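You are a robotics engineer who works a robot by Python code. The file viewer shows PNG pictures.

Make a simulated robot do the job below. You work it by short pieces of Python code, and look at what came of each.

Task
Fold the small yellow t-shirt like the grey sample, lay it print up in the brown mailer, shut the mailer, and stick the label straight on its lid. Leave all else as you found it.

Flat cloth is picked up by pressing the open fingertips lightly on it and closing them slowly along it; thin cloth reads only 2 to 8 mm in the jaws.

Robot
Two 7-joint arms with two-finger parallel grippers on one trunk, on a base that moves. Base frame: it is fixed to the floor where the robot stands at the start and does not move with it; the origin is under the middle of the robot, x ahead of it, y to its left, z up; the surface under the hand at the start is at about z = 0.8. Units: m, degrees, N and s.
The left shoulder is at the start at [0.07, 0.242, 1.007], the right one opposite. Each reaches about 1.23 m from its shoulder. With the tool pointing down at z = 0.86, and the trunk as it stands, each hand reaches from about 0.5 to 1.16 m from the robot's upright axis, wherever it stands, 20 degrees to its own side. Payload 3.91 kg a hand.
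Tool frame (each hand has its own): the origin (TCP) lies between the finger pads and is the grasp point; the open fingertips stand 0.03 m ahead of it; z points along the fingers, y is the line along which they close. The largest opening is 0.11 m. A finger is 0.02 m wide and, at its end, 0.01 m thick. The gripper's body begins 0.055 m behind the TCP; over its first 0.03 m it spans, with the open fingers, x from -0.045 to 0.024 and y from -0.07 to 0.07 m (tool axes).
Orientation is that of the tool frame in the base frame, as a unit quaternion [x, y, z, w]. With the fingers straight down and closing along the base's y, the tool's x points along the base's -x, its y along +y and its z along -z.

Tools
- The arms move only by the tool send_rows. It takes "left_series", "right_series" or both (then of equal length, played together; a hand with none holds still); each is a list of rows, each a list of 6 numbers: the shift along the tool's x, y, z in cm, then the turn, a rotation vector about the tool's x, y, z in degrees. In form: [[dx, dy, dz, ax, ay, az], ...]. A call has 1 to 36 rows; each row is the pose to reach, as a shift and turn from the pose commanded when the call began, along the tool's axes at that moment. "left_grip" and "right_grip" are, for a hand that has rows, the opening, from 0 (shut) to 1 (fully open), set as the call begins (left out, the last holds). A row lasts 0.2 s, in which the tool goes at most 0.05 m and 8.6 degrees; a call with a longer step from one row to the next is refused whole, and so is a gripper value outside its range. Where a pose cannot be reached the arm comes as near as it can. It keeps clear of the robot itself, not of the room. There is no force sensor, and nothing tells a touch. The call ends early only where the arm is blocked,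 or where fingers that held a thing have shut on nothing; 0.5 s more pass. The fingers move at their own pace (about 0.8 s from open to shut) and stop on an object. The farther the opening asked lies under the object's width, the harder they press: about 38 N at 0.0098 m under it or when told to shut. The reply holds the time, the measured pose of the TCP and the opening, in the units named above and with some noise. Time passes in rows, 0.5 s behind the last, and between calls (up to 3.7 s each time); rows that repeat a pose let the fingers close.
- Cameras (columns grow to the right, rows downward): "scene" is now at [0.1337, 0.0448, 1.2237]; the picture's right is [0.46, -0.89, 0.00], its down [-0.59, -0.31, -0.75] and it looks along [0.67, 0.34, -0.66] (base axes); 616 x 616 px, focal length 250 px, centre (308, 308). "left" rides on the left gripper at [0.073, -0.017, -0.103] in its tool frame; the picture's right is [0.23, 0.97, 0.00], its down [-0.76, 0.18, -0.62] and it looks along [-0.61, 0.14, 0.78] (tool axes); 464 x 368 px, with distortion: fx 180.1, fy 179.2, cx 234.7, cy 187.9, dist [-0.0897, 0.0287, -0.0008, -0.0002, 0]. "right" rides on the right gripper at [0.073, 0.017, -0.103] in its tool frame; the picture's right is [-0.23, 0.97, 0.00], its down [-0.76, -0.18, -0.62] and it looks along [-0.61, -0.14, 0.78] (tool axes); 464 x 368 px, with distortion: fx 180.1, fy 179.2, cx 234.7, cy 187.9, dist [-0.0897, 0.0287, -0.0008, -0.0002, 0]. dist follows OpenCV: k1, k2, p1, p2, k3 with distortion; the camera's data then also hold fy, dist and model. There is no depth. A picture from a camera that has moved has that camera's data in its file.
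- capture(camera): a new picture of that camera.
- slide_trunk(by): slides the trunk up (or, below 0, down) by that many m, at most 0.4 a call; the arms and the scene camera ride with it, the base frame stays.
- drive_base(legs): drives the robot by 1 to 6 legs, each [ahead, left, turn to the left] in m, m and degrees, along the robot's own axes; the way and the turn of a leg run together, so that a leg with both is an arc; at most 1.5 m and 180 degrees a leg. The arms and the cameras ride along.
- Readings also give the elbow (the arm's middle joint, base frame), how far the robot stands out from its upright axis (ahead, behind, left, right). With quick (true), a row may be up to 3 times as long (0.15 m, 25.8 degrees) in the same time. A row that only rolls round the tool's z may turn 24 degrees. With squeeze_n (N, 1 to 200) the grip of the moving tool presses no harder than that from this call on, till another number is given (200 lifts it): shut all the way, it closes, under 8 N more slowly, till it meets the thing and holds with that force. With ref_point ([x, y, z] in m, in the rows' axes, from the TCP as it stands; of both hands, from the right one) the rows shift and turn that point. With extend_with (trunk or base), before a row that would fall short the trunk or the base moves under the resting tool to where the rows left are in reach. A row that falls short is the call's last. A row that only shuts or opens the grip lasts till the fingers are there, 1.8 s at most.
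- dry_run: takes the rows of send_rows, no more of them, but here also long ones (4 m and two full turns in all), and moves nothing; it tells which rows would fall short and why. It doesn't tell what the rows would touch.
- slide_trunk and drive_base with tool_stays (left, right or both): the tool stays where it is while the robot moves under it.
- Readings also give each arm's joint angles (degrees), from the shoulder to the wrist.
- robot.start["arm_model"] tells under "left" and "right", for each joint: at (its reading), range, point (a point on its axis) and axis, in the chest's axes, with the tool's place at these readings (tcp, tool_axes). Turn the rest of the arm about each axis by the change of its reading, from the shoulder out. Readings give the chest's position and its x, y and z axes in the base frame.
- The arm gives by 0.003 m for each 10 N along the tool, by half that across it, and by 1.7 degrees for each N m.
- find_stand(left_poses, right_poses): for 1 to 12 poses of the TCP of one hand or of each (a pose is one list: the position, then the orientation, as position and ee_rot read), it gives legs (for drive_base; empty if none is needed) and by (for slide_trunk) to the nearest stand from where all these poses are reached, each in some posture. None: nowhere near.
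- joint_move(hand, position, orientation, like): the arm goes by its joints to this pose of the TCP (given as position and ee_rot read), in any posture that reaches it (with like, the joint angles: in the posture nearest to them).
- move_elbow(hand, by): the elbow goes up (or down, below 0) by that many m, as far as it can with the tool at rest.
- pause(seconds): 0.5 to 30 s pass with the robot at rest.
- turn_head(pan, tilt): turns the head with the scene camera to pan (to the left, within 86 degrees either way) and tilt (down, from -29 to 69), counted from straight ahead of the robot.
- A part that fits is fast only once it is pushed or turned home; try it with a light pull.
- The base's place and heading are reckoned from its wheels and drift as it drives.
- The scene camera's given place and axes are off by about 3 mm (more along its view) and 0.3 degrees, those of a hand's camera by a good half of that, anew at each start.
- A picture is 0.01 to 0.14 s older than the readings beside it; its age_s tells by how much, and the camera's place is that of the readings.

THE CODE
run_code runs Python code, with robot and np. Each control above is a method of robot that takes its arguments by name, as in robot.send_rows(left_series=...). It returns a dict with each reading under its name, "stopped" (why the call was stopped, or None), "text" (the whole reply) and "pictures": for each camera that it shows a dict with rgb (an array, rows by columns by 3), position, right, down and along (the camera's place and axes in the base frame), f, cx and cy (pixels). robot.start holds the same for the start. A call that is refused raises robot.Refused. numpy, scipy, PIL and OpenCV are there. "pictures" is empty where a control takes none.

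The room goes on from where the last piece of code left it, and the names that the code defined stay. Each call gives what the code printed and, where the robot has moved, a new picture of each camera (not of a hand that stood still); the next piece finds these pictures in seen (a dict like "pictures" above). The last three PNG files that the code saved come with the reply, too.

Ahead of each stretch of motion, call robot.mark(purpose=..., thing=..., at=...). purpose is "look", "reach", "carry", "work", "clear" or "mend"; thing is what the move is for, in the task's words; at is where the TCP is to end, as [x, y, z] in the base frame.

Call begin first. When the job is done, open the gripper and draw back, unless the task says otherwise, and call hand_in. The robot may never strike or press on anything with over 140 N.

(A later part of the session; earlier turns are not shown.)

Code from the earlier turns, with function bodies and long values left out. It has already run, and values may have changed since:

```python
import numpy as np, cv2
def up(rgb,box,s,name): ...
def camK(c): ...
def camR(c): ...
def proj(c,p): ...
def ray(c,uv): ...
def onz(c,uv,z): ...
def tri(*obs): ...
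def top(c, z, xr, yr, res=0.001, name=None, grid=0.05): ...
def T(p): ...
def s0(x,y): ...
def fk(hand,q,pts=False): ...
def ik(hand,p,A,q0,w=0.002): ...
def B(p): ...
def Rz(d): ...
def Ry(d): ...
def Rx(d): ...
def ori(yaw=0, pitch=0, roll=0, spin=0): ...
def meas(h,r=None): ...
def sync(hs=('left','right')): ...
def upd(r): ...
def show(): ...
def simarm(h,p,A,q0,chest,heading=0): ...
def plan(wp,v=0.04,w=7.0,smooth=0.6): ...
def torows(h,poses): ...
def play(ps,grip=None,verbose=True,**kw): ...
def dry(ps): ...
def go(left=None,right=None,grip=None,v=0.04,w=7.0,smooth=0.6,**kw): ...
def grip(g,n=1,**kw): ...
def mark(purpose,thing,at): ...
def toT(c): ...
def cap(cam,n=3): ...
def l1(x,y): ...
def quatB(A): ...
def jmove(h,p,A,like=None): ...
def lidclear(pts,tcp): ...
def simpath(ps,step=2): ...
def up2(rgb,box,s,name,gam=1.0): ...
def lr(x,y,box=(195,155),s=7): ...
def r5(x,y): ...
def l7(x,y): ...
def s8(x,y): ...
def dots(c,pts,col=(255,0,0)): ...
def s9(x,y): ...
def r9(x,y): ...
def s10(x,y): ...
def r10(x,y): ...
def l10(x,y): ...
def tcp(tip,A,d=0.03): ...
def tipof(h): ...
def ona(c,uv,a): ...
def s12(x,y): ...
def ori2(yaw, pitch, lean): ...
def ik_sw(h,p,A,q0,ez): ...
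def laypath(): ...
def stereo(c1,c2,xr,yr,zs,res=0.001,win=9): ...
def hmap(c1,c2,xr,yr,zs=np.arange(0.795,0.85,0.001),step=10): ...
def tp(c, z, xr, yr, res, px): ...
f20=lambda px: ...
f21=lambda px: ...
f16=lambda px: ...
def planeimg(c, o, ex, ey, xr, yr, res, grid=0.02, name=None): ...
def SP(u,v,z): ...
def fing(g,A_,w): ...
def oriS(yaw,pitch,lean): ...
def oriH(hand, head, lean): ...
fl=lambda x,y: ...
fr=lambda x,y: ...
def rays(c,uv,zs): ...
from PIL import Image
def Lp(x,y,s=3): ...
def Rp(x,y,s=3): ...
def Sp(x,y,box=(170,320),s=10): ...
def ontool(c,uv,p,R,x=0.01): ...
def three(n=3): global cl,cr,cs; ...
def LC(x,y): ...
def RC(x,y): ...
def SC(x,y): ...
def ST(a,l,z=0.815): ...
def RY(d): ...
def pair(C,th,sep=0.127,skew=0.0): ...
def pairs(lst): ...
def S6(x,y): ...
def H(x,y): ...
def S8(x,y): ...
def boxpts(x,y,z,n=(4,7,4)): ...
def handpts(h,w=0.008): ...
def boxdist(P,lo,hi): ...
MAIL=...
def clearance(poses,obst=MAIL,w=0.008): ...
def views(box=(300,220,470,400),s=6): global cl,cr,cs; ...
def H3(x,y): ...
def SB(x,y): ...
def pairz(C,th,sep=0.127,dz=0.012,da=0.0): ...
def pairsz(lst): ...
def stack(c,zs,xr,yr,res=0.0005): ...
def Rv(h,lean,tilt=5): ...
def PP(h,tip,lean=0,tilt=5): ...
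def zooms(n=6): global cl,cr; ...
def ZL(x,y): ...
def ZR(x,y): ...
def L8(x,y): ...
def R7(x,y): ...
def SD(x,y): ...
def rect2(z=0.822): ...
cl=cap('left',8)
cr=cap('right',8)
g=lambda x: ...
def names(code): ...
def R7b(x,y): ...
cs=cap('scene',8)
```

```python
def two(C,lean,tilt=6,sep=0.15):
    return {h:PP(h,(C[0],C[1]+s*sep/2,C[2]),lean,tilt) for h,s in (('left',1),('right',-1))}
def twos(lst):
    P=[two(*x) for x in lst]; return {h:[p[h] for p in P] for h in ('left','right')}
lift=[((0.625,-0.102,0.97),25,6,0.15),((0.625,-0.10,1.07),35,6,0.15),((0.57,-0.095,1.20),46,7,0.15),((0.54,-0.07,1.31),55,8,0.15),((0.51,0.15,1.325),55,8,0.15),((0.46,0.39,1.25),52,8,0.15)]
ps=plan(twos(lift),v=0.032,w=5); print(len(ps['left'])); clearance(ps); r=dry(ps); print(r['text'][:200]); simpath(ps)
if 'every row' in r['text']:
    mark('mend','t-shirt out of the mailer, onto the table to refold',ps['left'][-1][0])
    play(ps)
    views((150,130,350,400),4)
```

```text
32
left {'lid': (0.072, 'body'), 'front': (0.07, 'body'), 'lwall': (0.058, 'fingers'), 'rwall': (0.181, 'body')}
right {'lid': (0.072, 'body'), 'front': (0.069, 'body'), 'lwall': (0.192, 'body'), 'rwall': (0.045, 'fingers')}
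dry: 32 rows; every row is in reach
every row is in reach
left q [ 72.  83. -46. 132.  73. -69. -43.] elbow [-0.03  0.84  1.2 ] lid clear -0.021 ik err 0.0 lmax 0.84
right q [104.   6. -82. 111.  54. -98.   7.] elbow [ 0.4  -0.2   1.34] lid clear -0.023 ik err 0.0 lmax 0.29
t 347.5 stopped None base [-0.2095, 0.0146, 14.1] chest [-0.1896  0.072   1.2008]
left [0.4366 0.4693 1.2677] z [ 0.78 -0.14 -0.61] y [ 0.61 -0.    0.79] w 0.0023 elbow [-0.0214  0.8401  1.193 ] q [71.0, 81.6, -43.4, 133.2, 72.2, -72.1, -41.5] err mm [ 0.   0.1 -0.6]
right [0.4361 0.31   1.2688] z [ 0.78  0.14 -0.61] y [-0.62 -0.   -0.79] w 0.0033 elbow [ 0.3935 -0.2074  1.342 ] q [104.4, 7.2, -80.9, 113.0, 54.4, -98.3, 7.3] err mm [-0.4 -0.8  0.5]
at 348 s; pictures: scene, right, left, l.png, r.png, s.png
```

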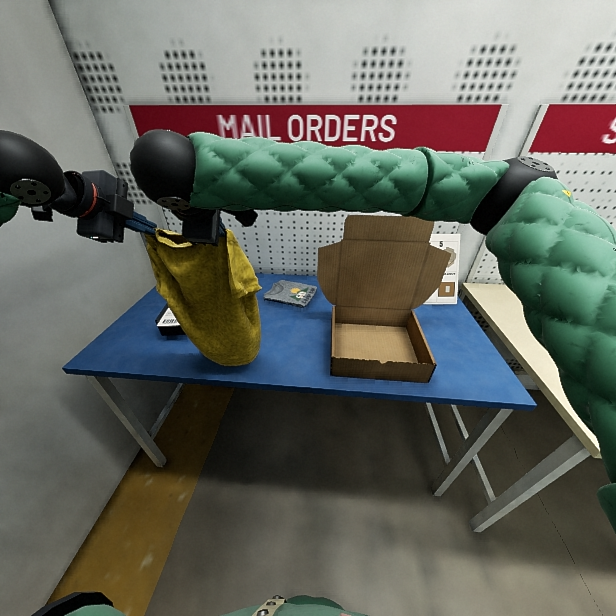

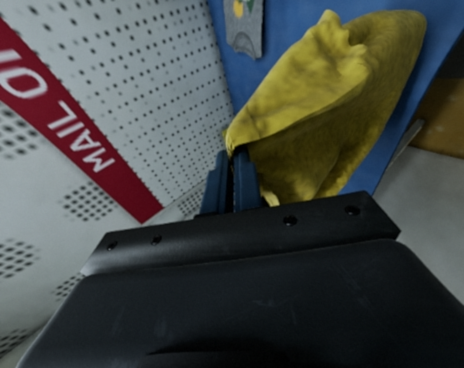

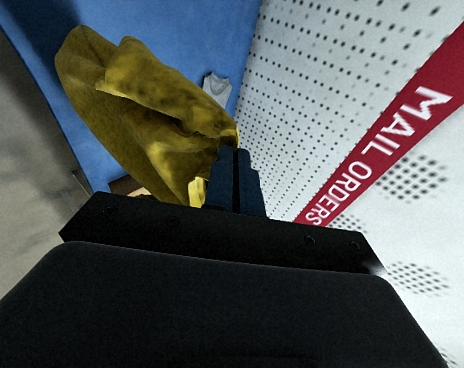

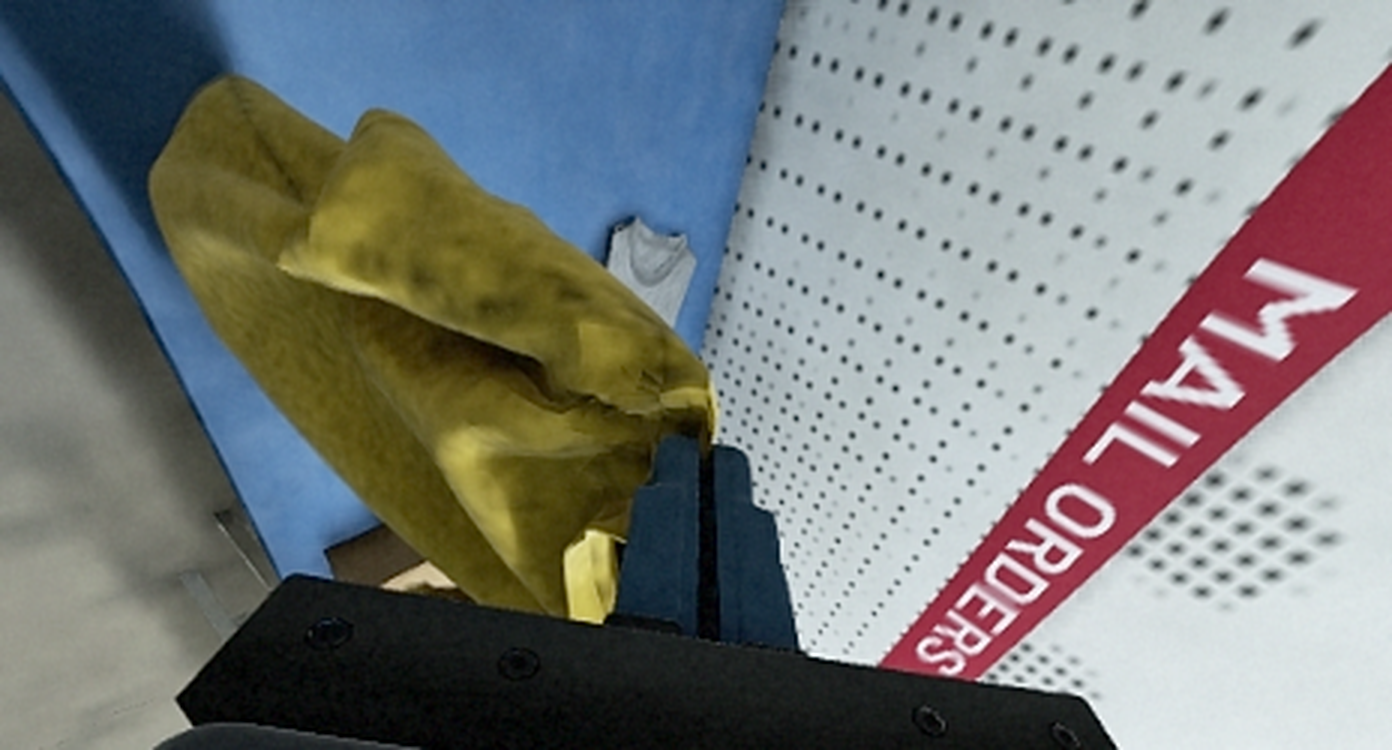

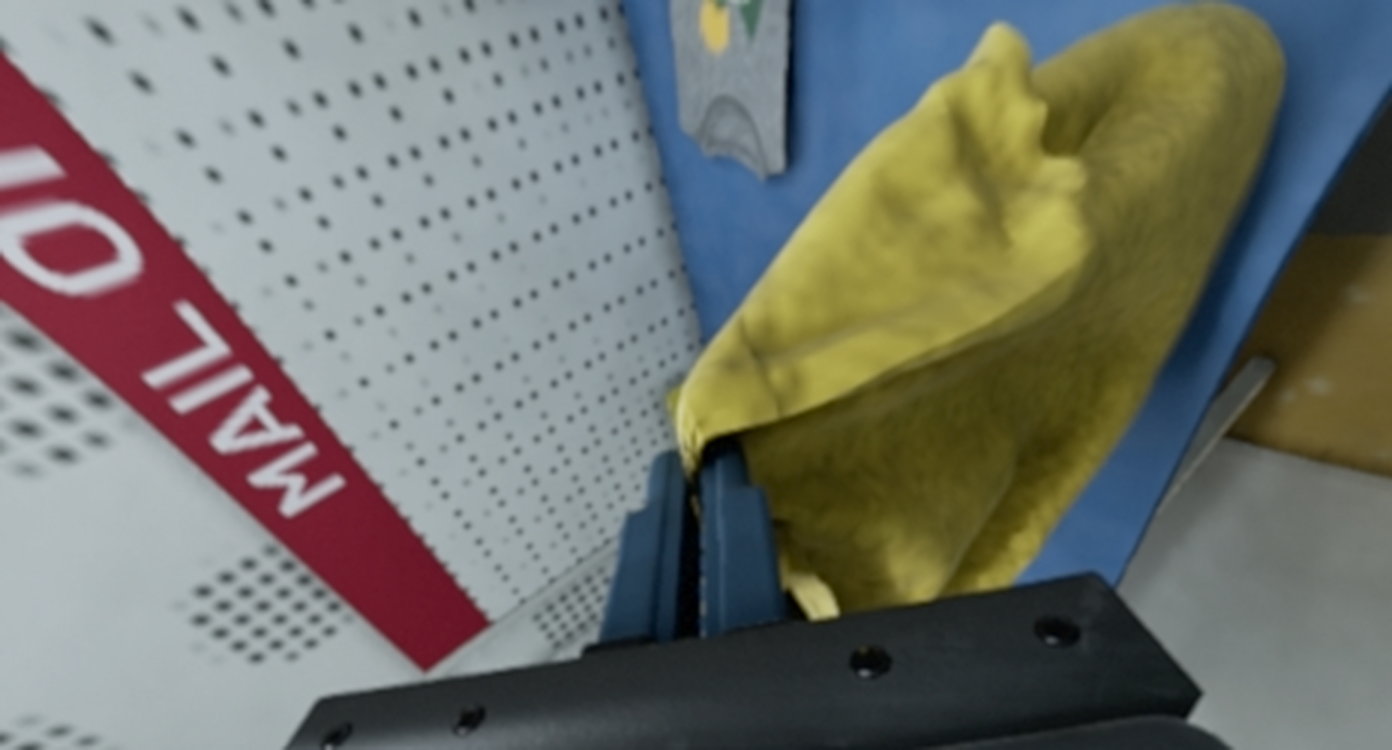

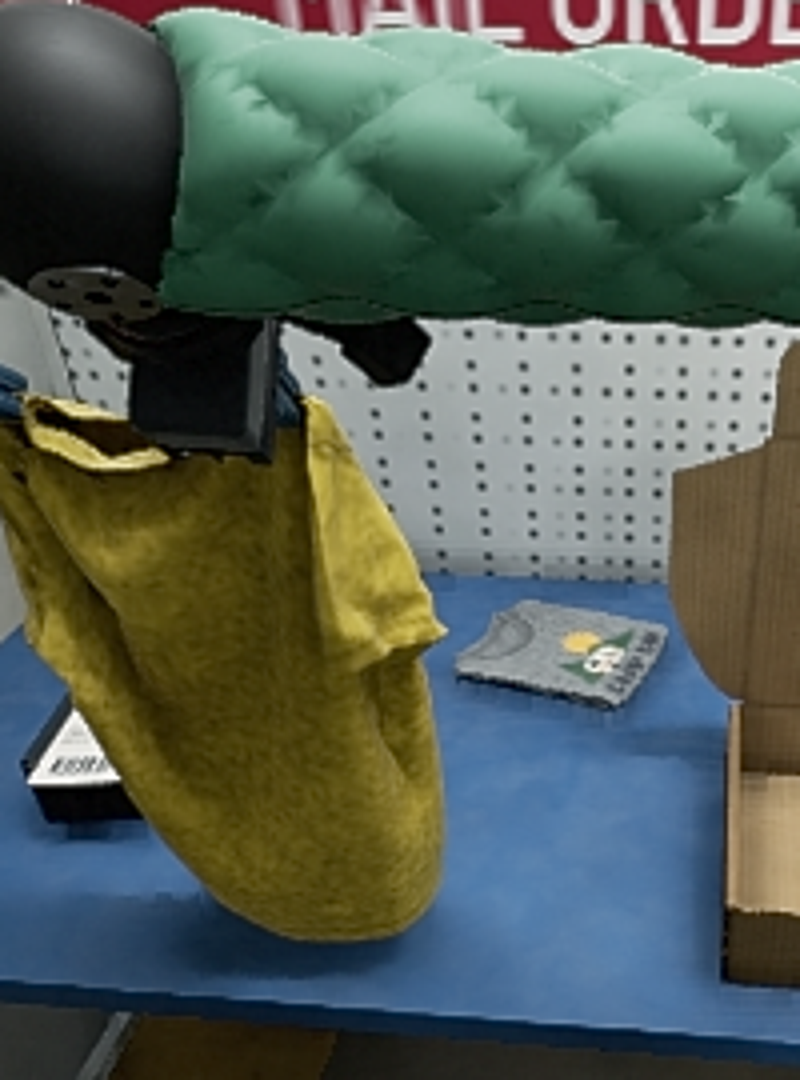

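```python
drag=[((0.37,0.375,1.22),44,8,0.15),((0.335,0.37,1.12),36,8,0.15),((0.37,0.37,1.03),32,8,0.15),((0.52,0.37,0.925),28,7,0.152),((0.68,0.37,0.855),20,6,0.152),((0.785,0.37,0.822),12,6,0.152)]
ps=plan(twos(drag),v=0.028,w=5); print(len(ps['left'])); r=dry(ps); print(r['text'][:400]); simpath(ps)
OB=dict(MAIL); OB['disp']=((0.565,0.565,0.8),(0.72,0.70,0.88)); clearance(ps,OB)
```

```text
30
dry: 30 rows; left hand would fall short: row 8, 9 (row 8: joint 4 at its end (1 is at the shoulder); short by 0.019 m and 1.0 degrees; another posture of the arm reaches the last pose; with extend_with the robot looks for a place from which the rows are in reach)
left hand would fall short: row 8, 9 (row 8: joint 4 at its end (1 is at the shoulder); short by 0.019 m and 1.0 degrees; another posture of the arm reaches the last pose; with extend_with the robot looks for a place from which the rows are in reach)
left q [ 56.  36. -47.  70.  59. -86. -70.] elbow [0.26 0.61 0.98] lid clear 0.274 ik err 0.022 lmax 0.85
right q [ 78.  -5. -87.  46.  73. -72. -39.] elbow [ 0.4  -0.09  1.09] lid clear 0.029 ik err 0.0 lmax 0.29
left {'lid': (0.292, 'body'), 'front': (0.362, 'body'), 'lwall': (0.355, 'body'), 'rwall': (0.642, 'body'), 'disp': (0.04, 'cam')}
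right {'lid': (0.061, 'cam'), 'front': (0.158, 'cam'), 'lwall': (0.133, 'cam'), 'rwall': (0.417, 'cam'), 'disp': (0.236, 'body')}
at 350 s; pictures: scene
```

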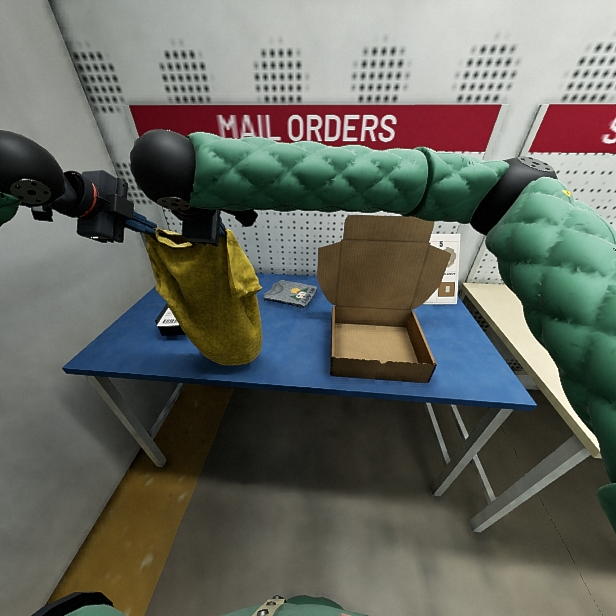

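```python
for z in (0.84,0.86,0.88):
    print(z,'near',np.round(onz(cs,Sp(320,940,(150,130),4),z),3),'L seam',np.round(onz(cl,H3(228,75),z),3),'L near',np.round(onz(cl,H3(150,180),z),3),'R',np.round(onz(cr,H3(1200,3),z),3),'R near',np.round(onz(cr,H3(1283,60),z),3))
drag=[((0.375,0.375,1.215),36,8,0.15),((0.345,0.37,1.12),22,8,0.15),((0.38,0.37,1.03),22,8,0.15),((0.52,0.37,0.925),24,7,0.152),((0.68,0.37,0.855),20,6,0.152),((0.785,0.37,0.822),12,6,0.152)]
ps=plan(twos(drag),v=0.028,w=5); print(len(ps['left'])); r=dry(ps); print(r['text'][:400]); simpath(ps); clearance(ps,OB)
```

```text
0.84 near [0.451 0.364 0.84 ] L seam [0.499 0.474 0.84 ] L near [0.441 0.423 0.84 ] R [0.503 0.276 0.84 ] R near [0.457 0.305 0.84 ]
0.86 near [0.434 0.354 0.86 ] L seam [0.492 0.478 0.86 ] L near [0.438 0.428 0.86 ] R [0.496 0.274 0.86 ] R near [0.452 0.302 0.86 ]
0.88 near [0.417 0.345 0.88 ] L seam [0.486 0.481 0.88 ] L near [0.434 0.434 0.88 ] R [0.49  0.272 0.88 ] R near [0.448 0.298 0.88 ]
29
dry: 29 rows; every row is in reach
every row is in reach
left q [ 65.  41. -65.  70.  71. -78. -67.] elbow [0.27 0.64 1.04] lid clear 0.275 ik err 0.0 lmax 0.85
right q [ 77.  -5. -86.  46.  72. -73. -39.] elbow [ 0.4  -0.09  1.09] lid clear 0.029 ik err 0.0 lmax 0.29
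left {'lid': (0.292, 'body'), 'front': (0.362, 'body'), 'lwall': (0.355, 'body'), 'rwall': (0.642, 'body'), 'disp': (0.04, 'cam')}
right {'lid': (0.061, 'cam'), 'front': (0.161, 'cam'), 'lwall': (0.133, 'cam'), 'rwall': (0.417, 'cam'), 'disp': (0.236, 'body')}
at 350 s; pictures: scene
```

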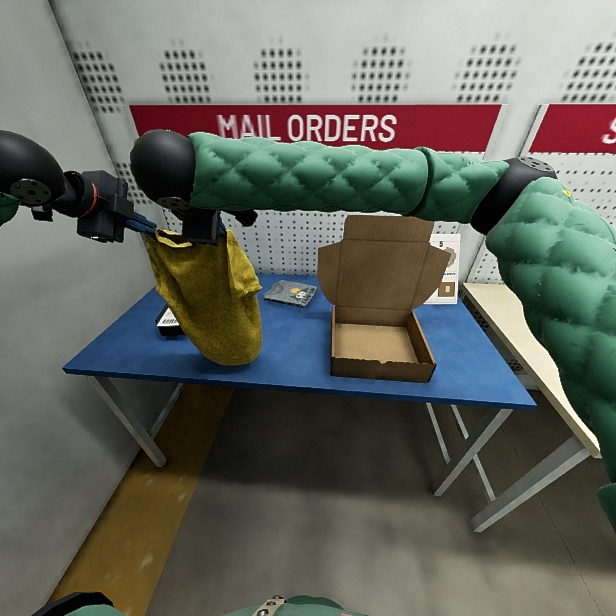

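```python
for v in [((0.37,1.25,34),(0.325,1.21,22),(0.325,1.13,16)),((0.375,1.25,36),(0.335,1.21,26),(0.335,1.13,18))]:
    drag=[((a_,0.37,z_),ln,8,0.15) for a_,z_,ln in v]+[((0.37,0.37,1.03),20,8,0.15),((0.52,0.37,0.925),24,7,0.152),((0.68,0.37,0.855),20,6,0.152),((0.785,0.37,0.822),12,6,0.152)]
    ps=plan(twos(drag),v=0.028,w=5,smooth=0.5); print(len(ps['left'])); r=dry(ps); print(r['text'][:300]); simpath(ps)
    if 'every row' in r['text']: break
```

```text
32
dry: 32 rows; every row is in reach
every row is in reach
left q [ 65.  41. -65.  70.  71. -78. -67.] elbow [0.27 0.64 1.04] lid clear 0.274 ik err 0.0 lmax 0.85
right q [ 77.  -5. -86.  46.  72. -73. -39.] elbow [ 0.4  -0.09  1.09] lid clear 0.029 ik err 0.0 lmax 0.29
at 350 s; pictures: scene
```

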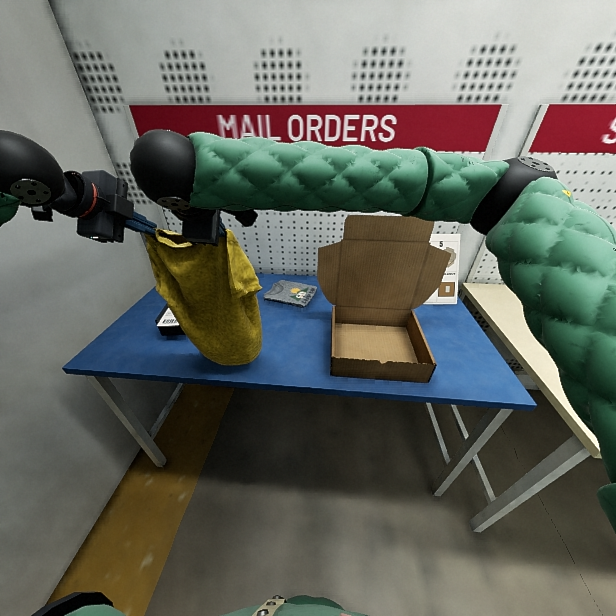

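```python
mark('mend','t-shirt (lay it flat, face down)',two((0.785,0.37,0.822),12)['left'][0])
ps=plan(twos(drag[:5]),v=0.028,w=5,smooth=0.5)
play(ps)
views((150,250,330,450),5)
```

```text
t 355.6 stopped None base [-0.2095, 0.0146, 14.0] chest [-0.1881  0.0717  1.2023]
left [0.5076 0.4494 0.9517] z [ 0.41 -0.12 -0.91] y [ 0.91 -0.    0.41] w 0.0023 elbow [0.0555 0.8096 1.105 ] q [56.7, 70.9, -59.9, 121.2, 66.7, -72.1, -42.8] err mm [-0.3 -0.2 -0.5]
right [0.5079 0.2902 0.9524] z [ 0.41  0.12 -0.91] y [-0.91  0.   -0.41] w 0.0033 elbow [ 0.4079 -0.2367  1.167 ] q [86.4, 10.3, -93.9, 102.9, 60.4, -80.6, 4.5] err mm [-0.  -0.2  0.2]
at 356 s; pictures: scene, right, left, l.png, r.png, s.png
```

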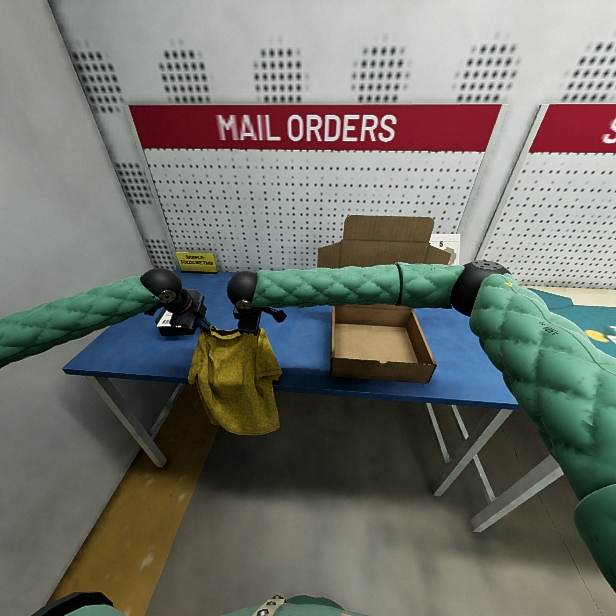

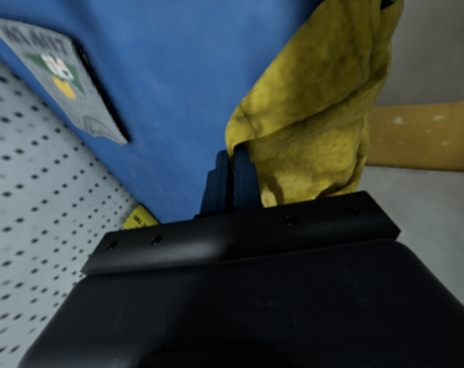

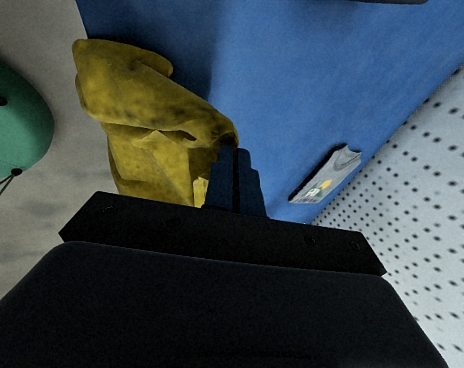

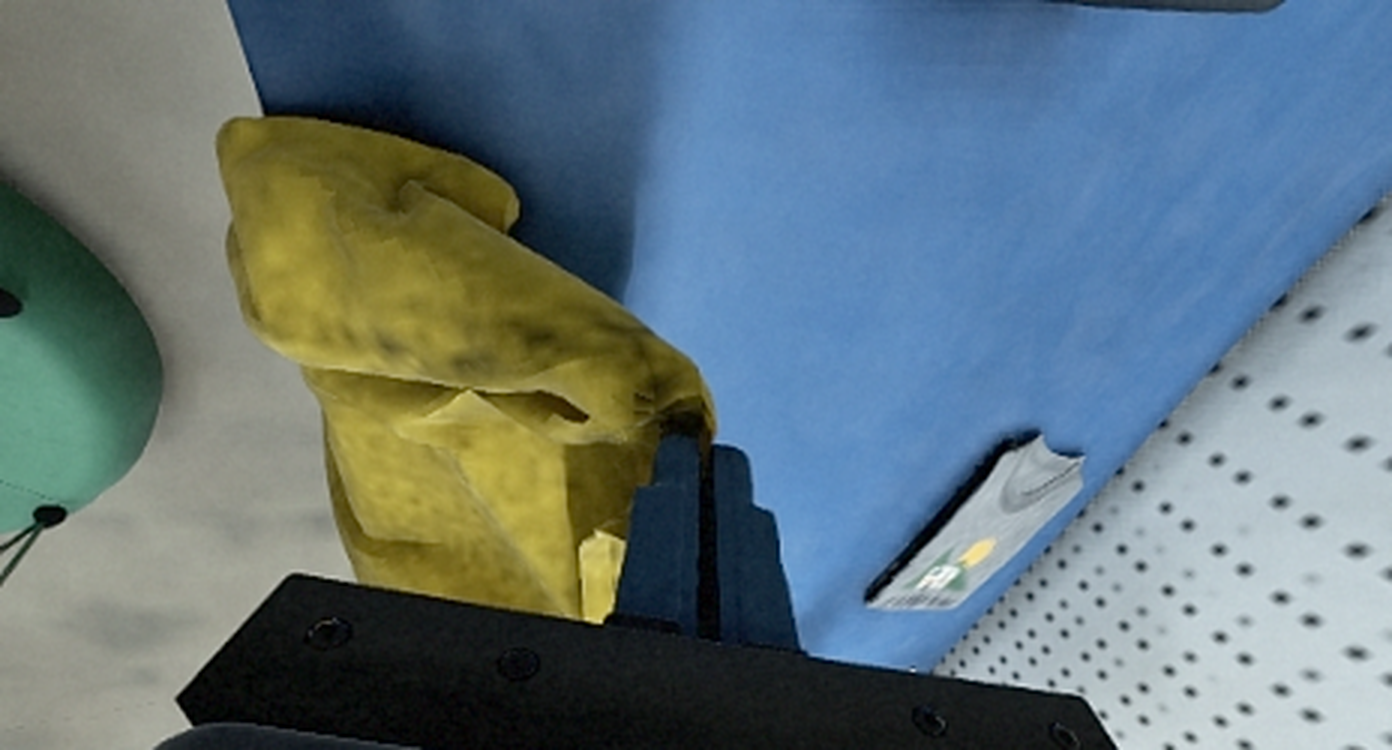

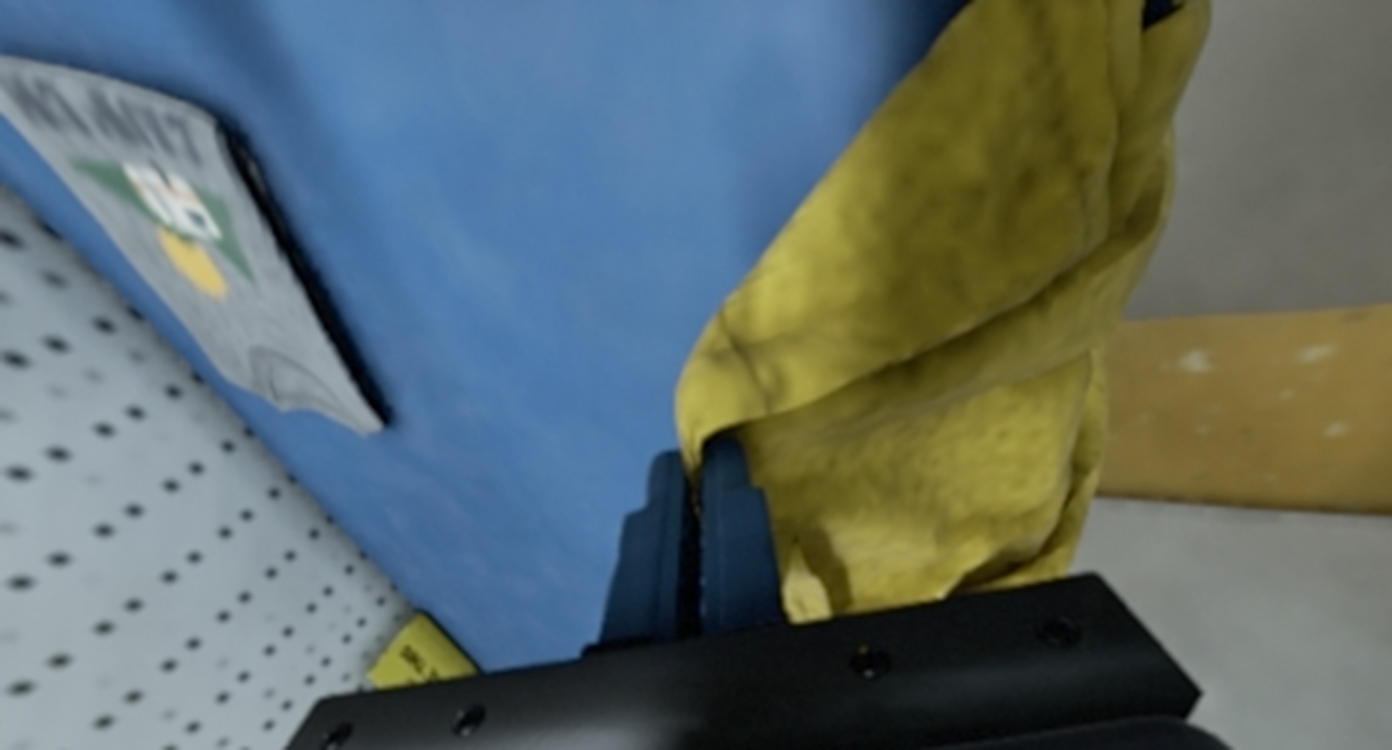

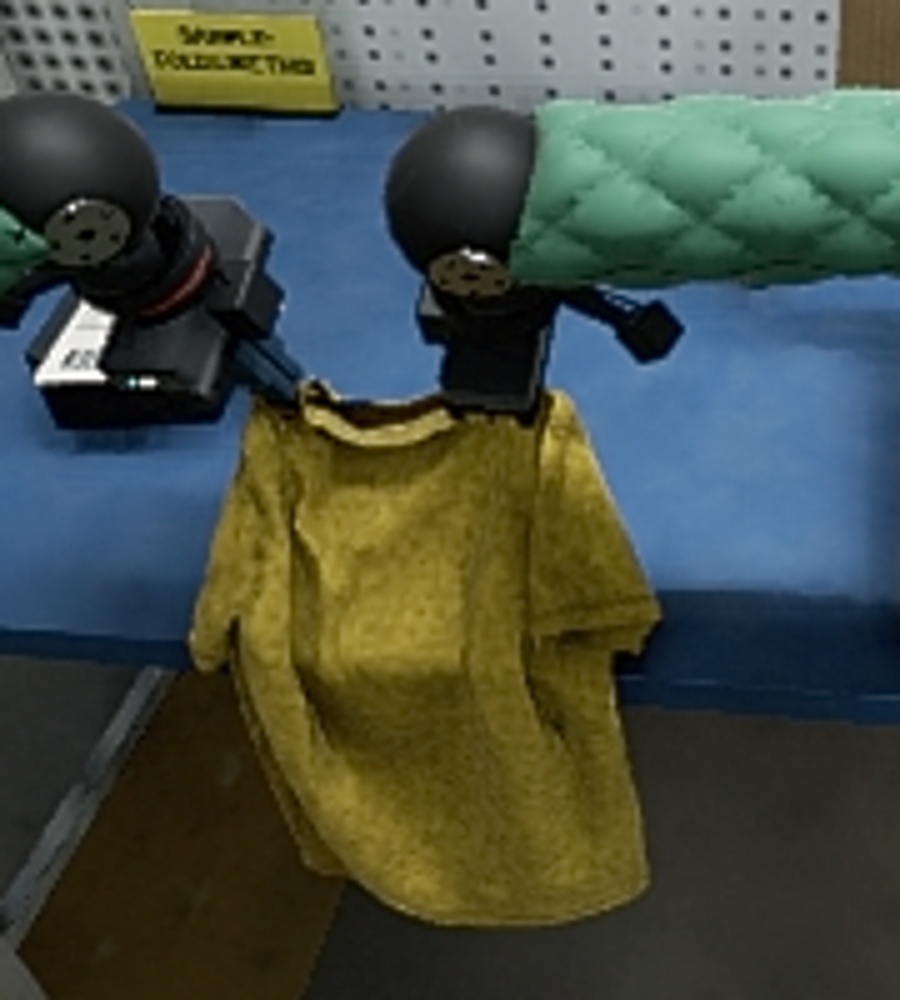

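```python
ps=plan(twos([((0.60,0.37,0.875),22,6,0.152),((0.69,0.37,0.845),18,6,0.152),((0.785,0.37,0.822),12,6,0.152)]),v=0.022,w=5,smooth=0.5)
play(ps)
views((150,250,330,420),5)
top(cs,0.808,(0.32,0.92),(0.05,0.65),0.0007,'r.png',0.05)
for f in ('l.png','s.png'): Image.open(f).save(f)
```

```text
t 359.3 stopped None base [-0.2095, 0.0145, 14.1] chest [-0.1846  0.0714  1.2018]
left [0.7786 0.4483 0.8513] z [ 0.21 -0.11 -0.97] y [ 0.98 -0.    0.21] w 0.0023 elbow [0.2615 0.648  1.04  ] q [65.1, 42.4, -63.9, 72.5, 70.0, -78.5, -65.1] err mm [-0.2 -0.9  0.1]
right [0.7788 0.29   0.8516] z [ 0.21  0.1  -0.97] y [-0.98 -0.   -0.21] w 0.0033 elbow [ 0.4005 -0.1091  1.11  ] q [80.1, -3.2, -90.6, 49.6, 75.6, -71.1, -35.9] err mm [-0.  -0.9  0.4]
at 359 s; pictures: scene, right, left, r.png, l.png, s.png
```

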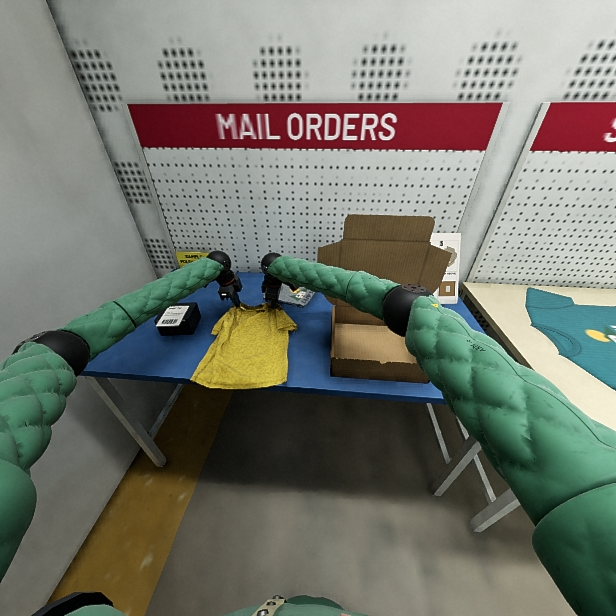

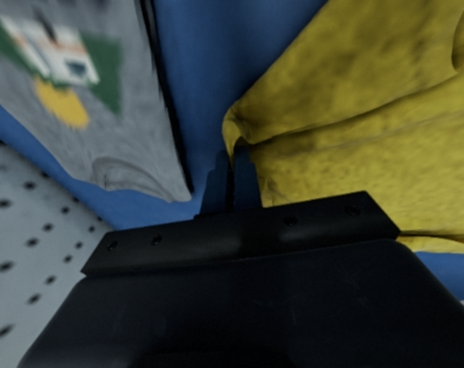

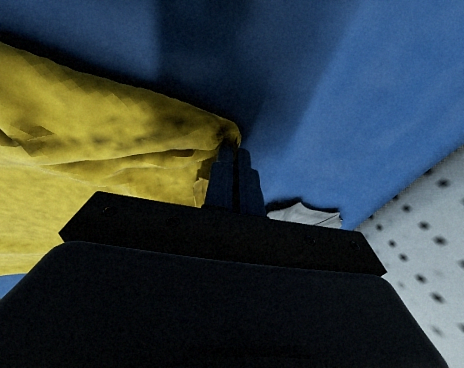

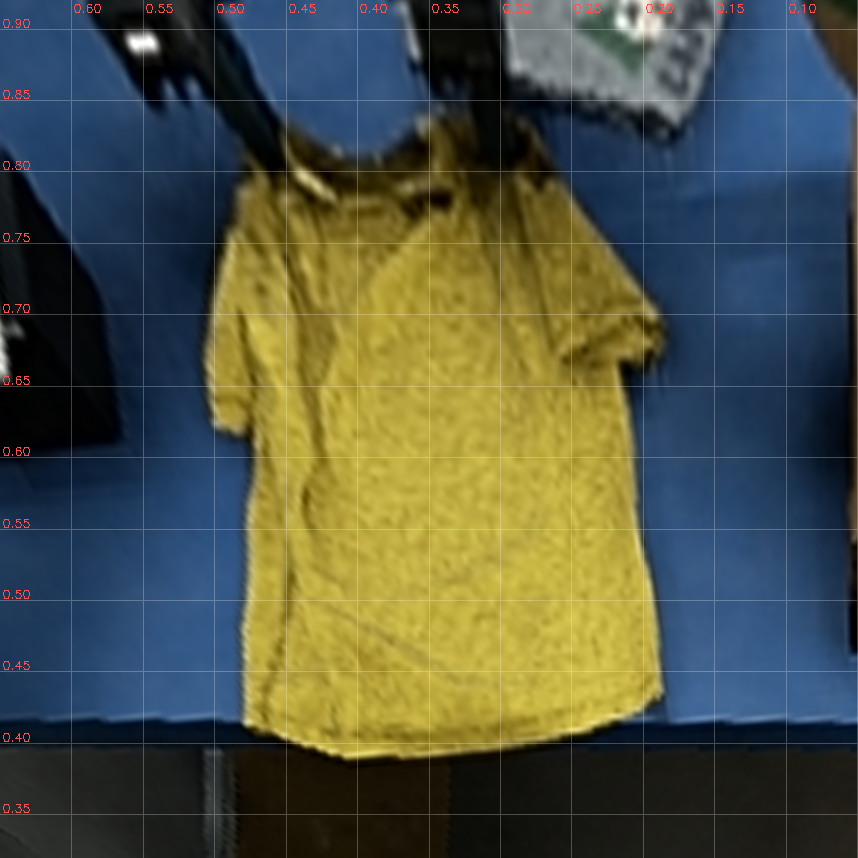

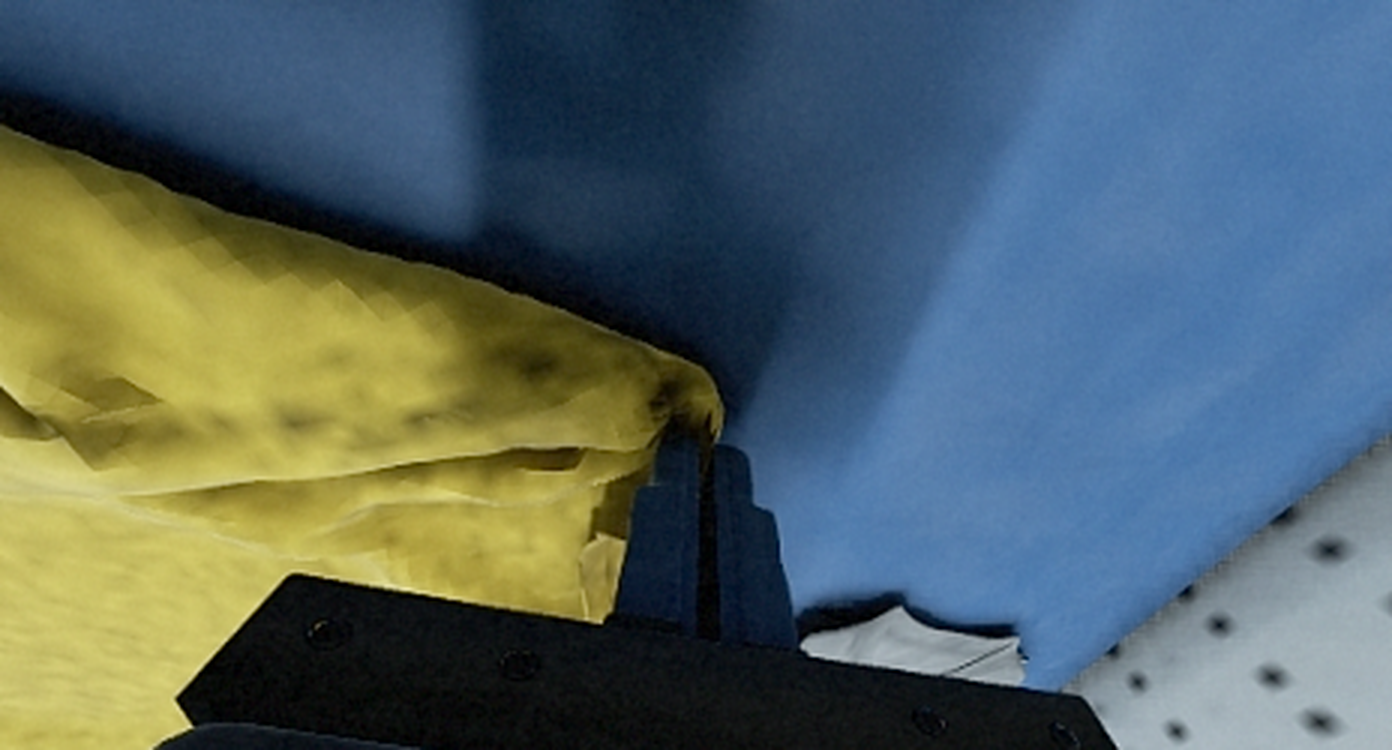

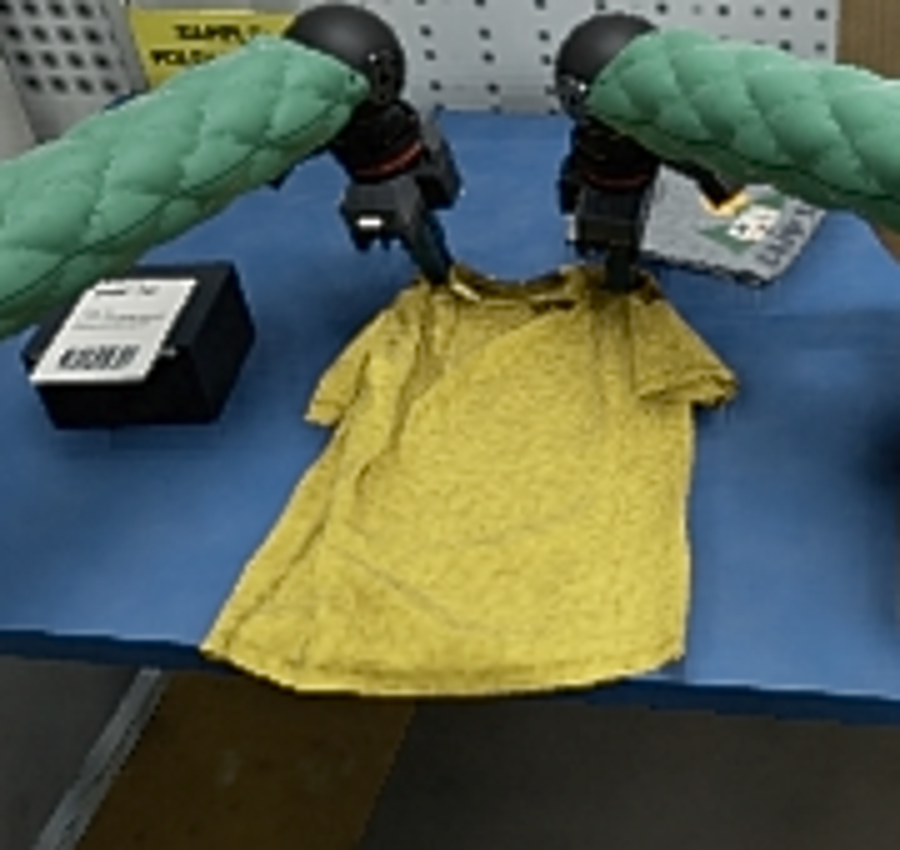

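```python
mark('clear','t-shirt on the table',PP('left',(0.70,0.50,0.98),14,14)[0])
go(**{h:[v] for h,v in two((0.790,0.37,0.820),12,6,0.152).items()},grip={'left':0.25,'right':0.25},v=0.0015,verbose=False)
wp={'left':[PP('left',(0.798,0.448,0.85),12,6),PP('left',(0.71,0.49,0.97),16,10)],'right':[PP('right',(0.798,0.292,0.85),12,6),PP('right',(0.68,0.26,0.97),16,6)]}
ps=plan(wp,v=0.03,w=5); r=dry(ps); print(r['text'][:60]); clearance(ps,OB); simpath(ps)
play(ps)
def rect3(z=0.806,n=5,xr=(0.36,0.88),yr=(0.10,0.62),res=0.0006):
    global cl,cr,cs
    cl=cap('left',n); cr=cap('right',n); cs=cap('scene',n)
    top(cl,z,xr,yr,res,'l.png',0.05); top(cr,z,xr,yr,res,'r.png',0.05); top(cs,z,xr,yr,res,'s.png',0.05)
rect3()
```

```text
dry: 9 rows; every row is in reach
every row is in reach
left {'lid': (0.293, 'body'), 'front': (0.427, 'body'), 'lwall': (0.356, 'body'), 'rwall': (0.643, 'body'), 'disp': (0.046, 'cam')}
right {'lid': (0.044, 'cam'), 'front': (0.242, 'cam'), 'lwall': (0.134, 'cam'), 'rwall': (0.415, 'cam'), 'disp': (0.237, 'body')}
left q [ 66.  54. -58.  87.  77. -83. -63.] elbow [0.2  0.73 1.09] lid clear 0.277 ik err 0.0 lmax 0.73
right q [ 87.   9. -89.  79.  74. -79. -19.] elbow [ 0.42 -0.22  1.18] lid clear 0.022 ik err 0.0 lmax 0.28
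t 363.7 stopped None base [-0.2095, 0.0146, 14.1] chest [-0.1854  0.0713  1.2018]
left [0.7022 0.4947 0.9978] z [ 0.27 -0.17 -0.95] y [0.96 0.01 0.27] w 0.0274 elbow [0.1936 0.7309 1.091 ] q [67.6, 54.5, -58.4, 88.7, 77.2, -83.4, -62.0] err mm [ 0.4 -0.5 -0.6]
right [0.6721 0.2562 0.9982] z [ 0.28  0.1  -0.96] y [-0.96  0.   -0.28] w 0.0274 elbow [ 0.4098 -0.2289  1.191 ] q [88.7, 9.5, -89.6, 80.7, 74.9, -78.8, -18.3] err mm [ 0.4 -0.7 -0.5]
at 364 s; pictures: scene, right, left, l.png, r.png, s.png
```

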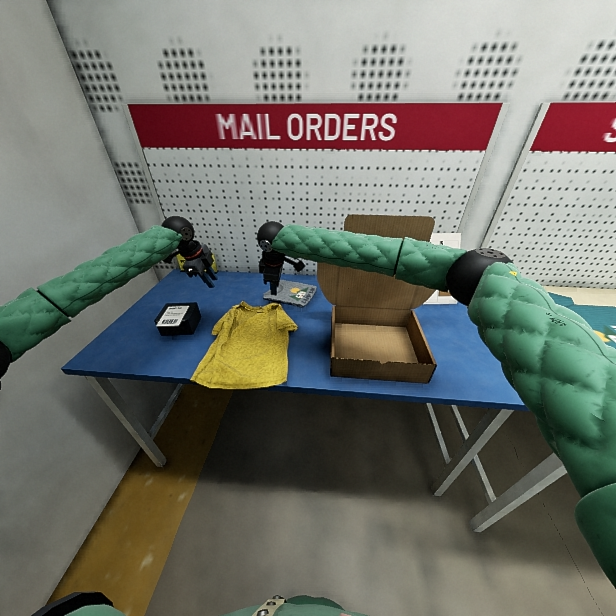

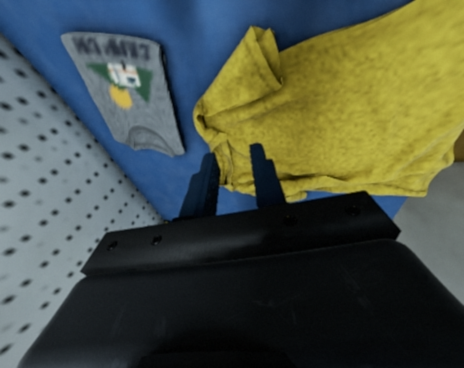

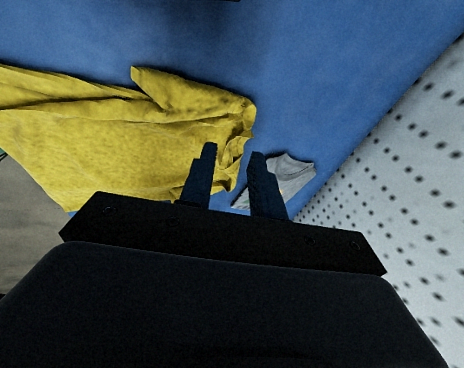

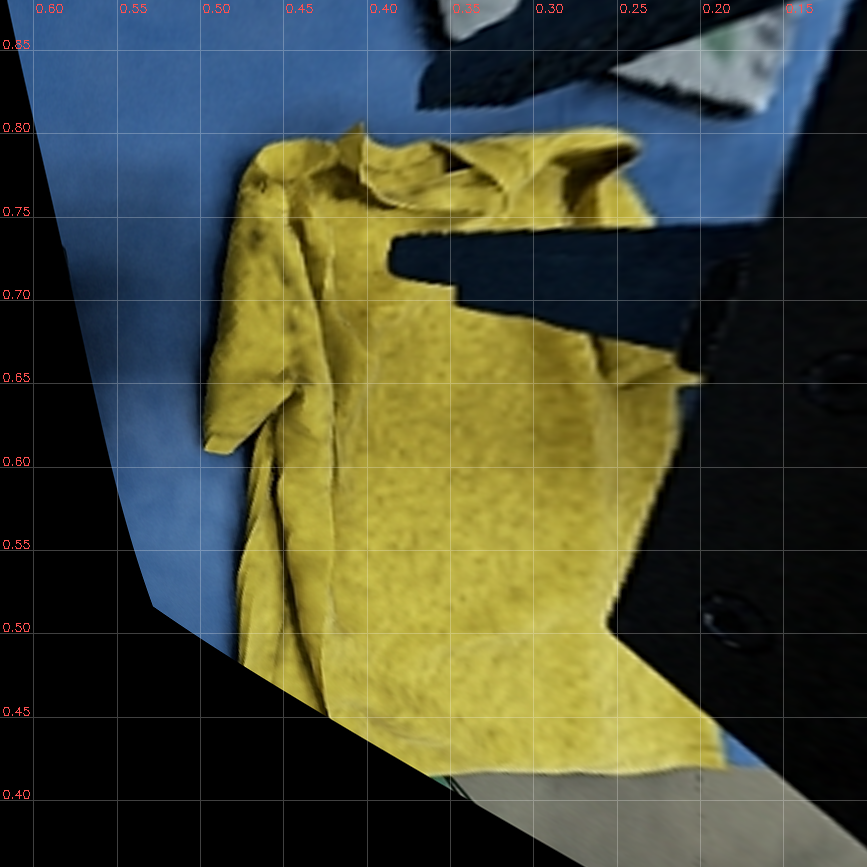

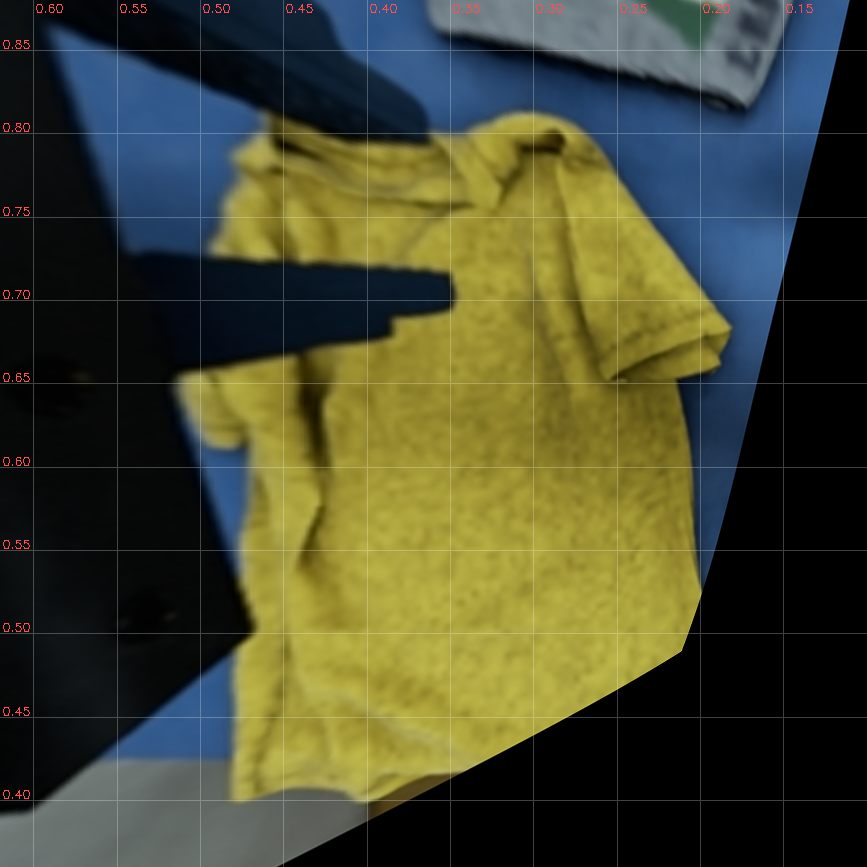

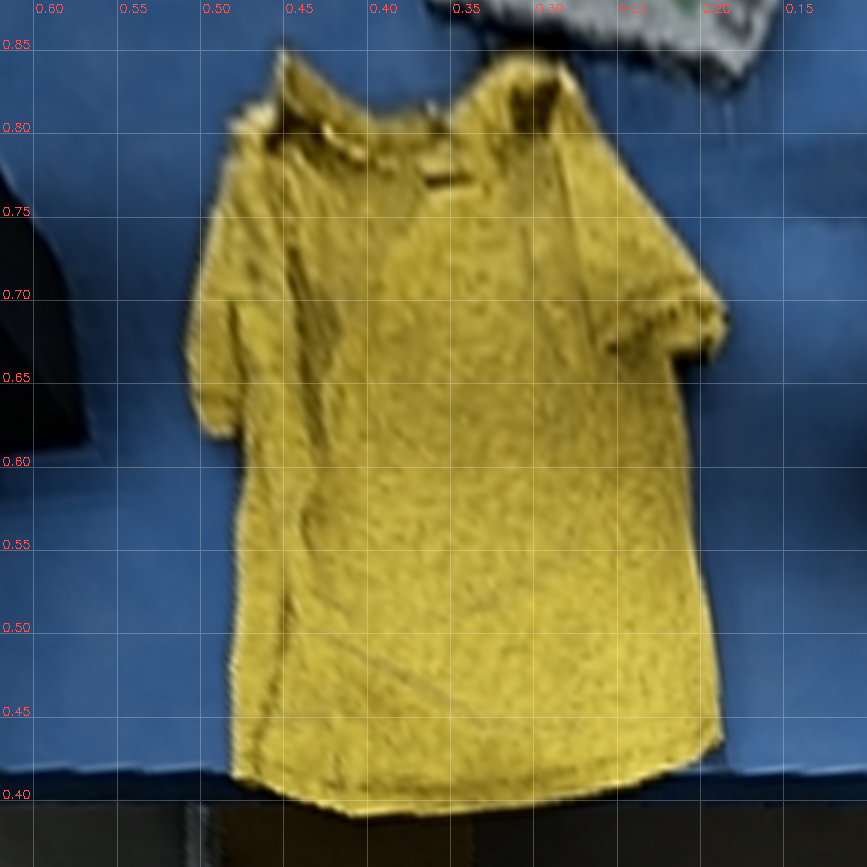

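```python
Image.fromarray(g(cl['rgb'][50:170,60:270])).resize((210*6,120*6),Image.BICUBIC).save('l.png')
Image.fromarray(g(cr['rgb'][10:170,170:330])).resize((160*6,160*6),Image.BICUBIC).save('r.png')
```

```text
at 364 s; pictures: l.png, r.png
```

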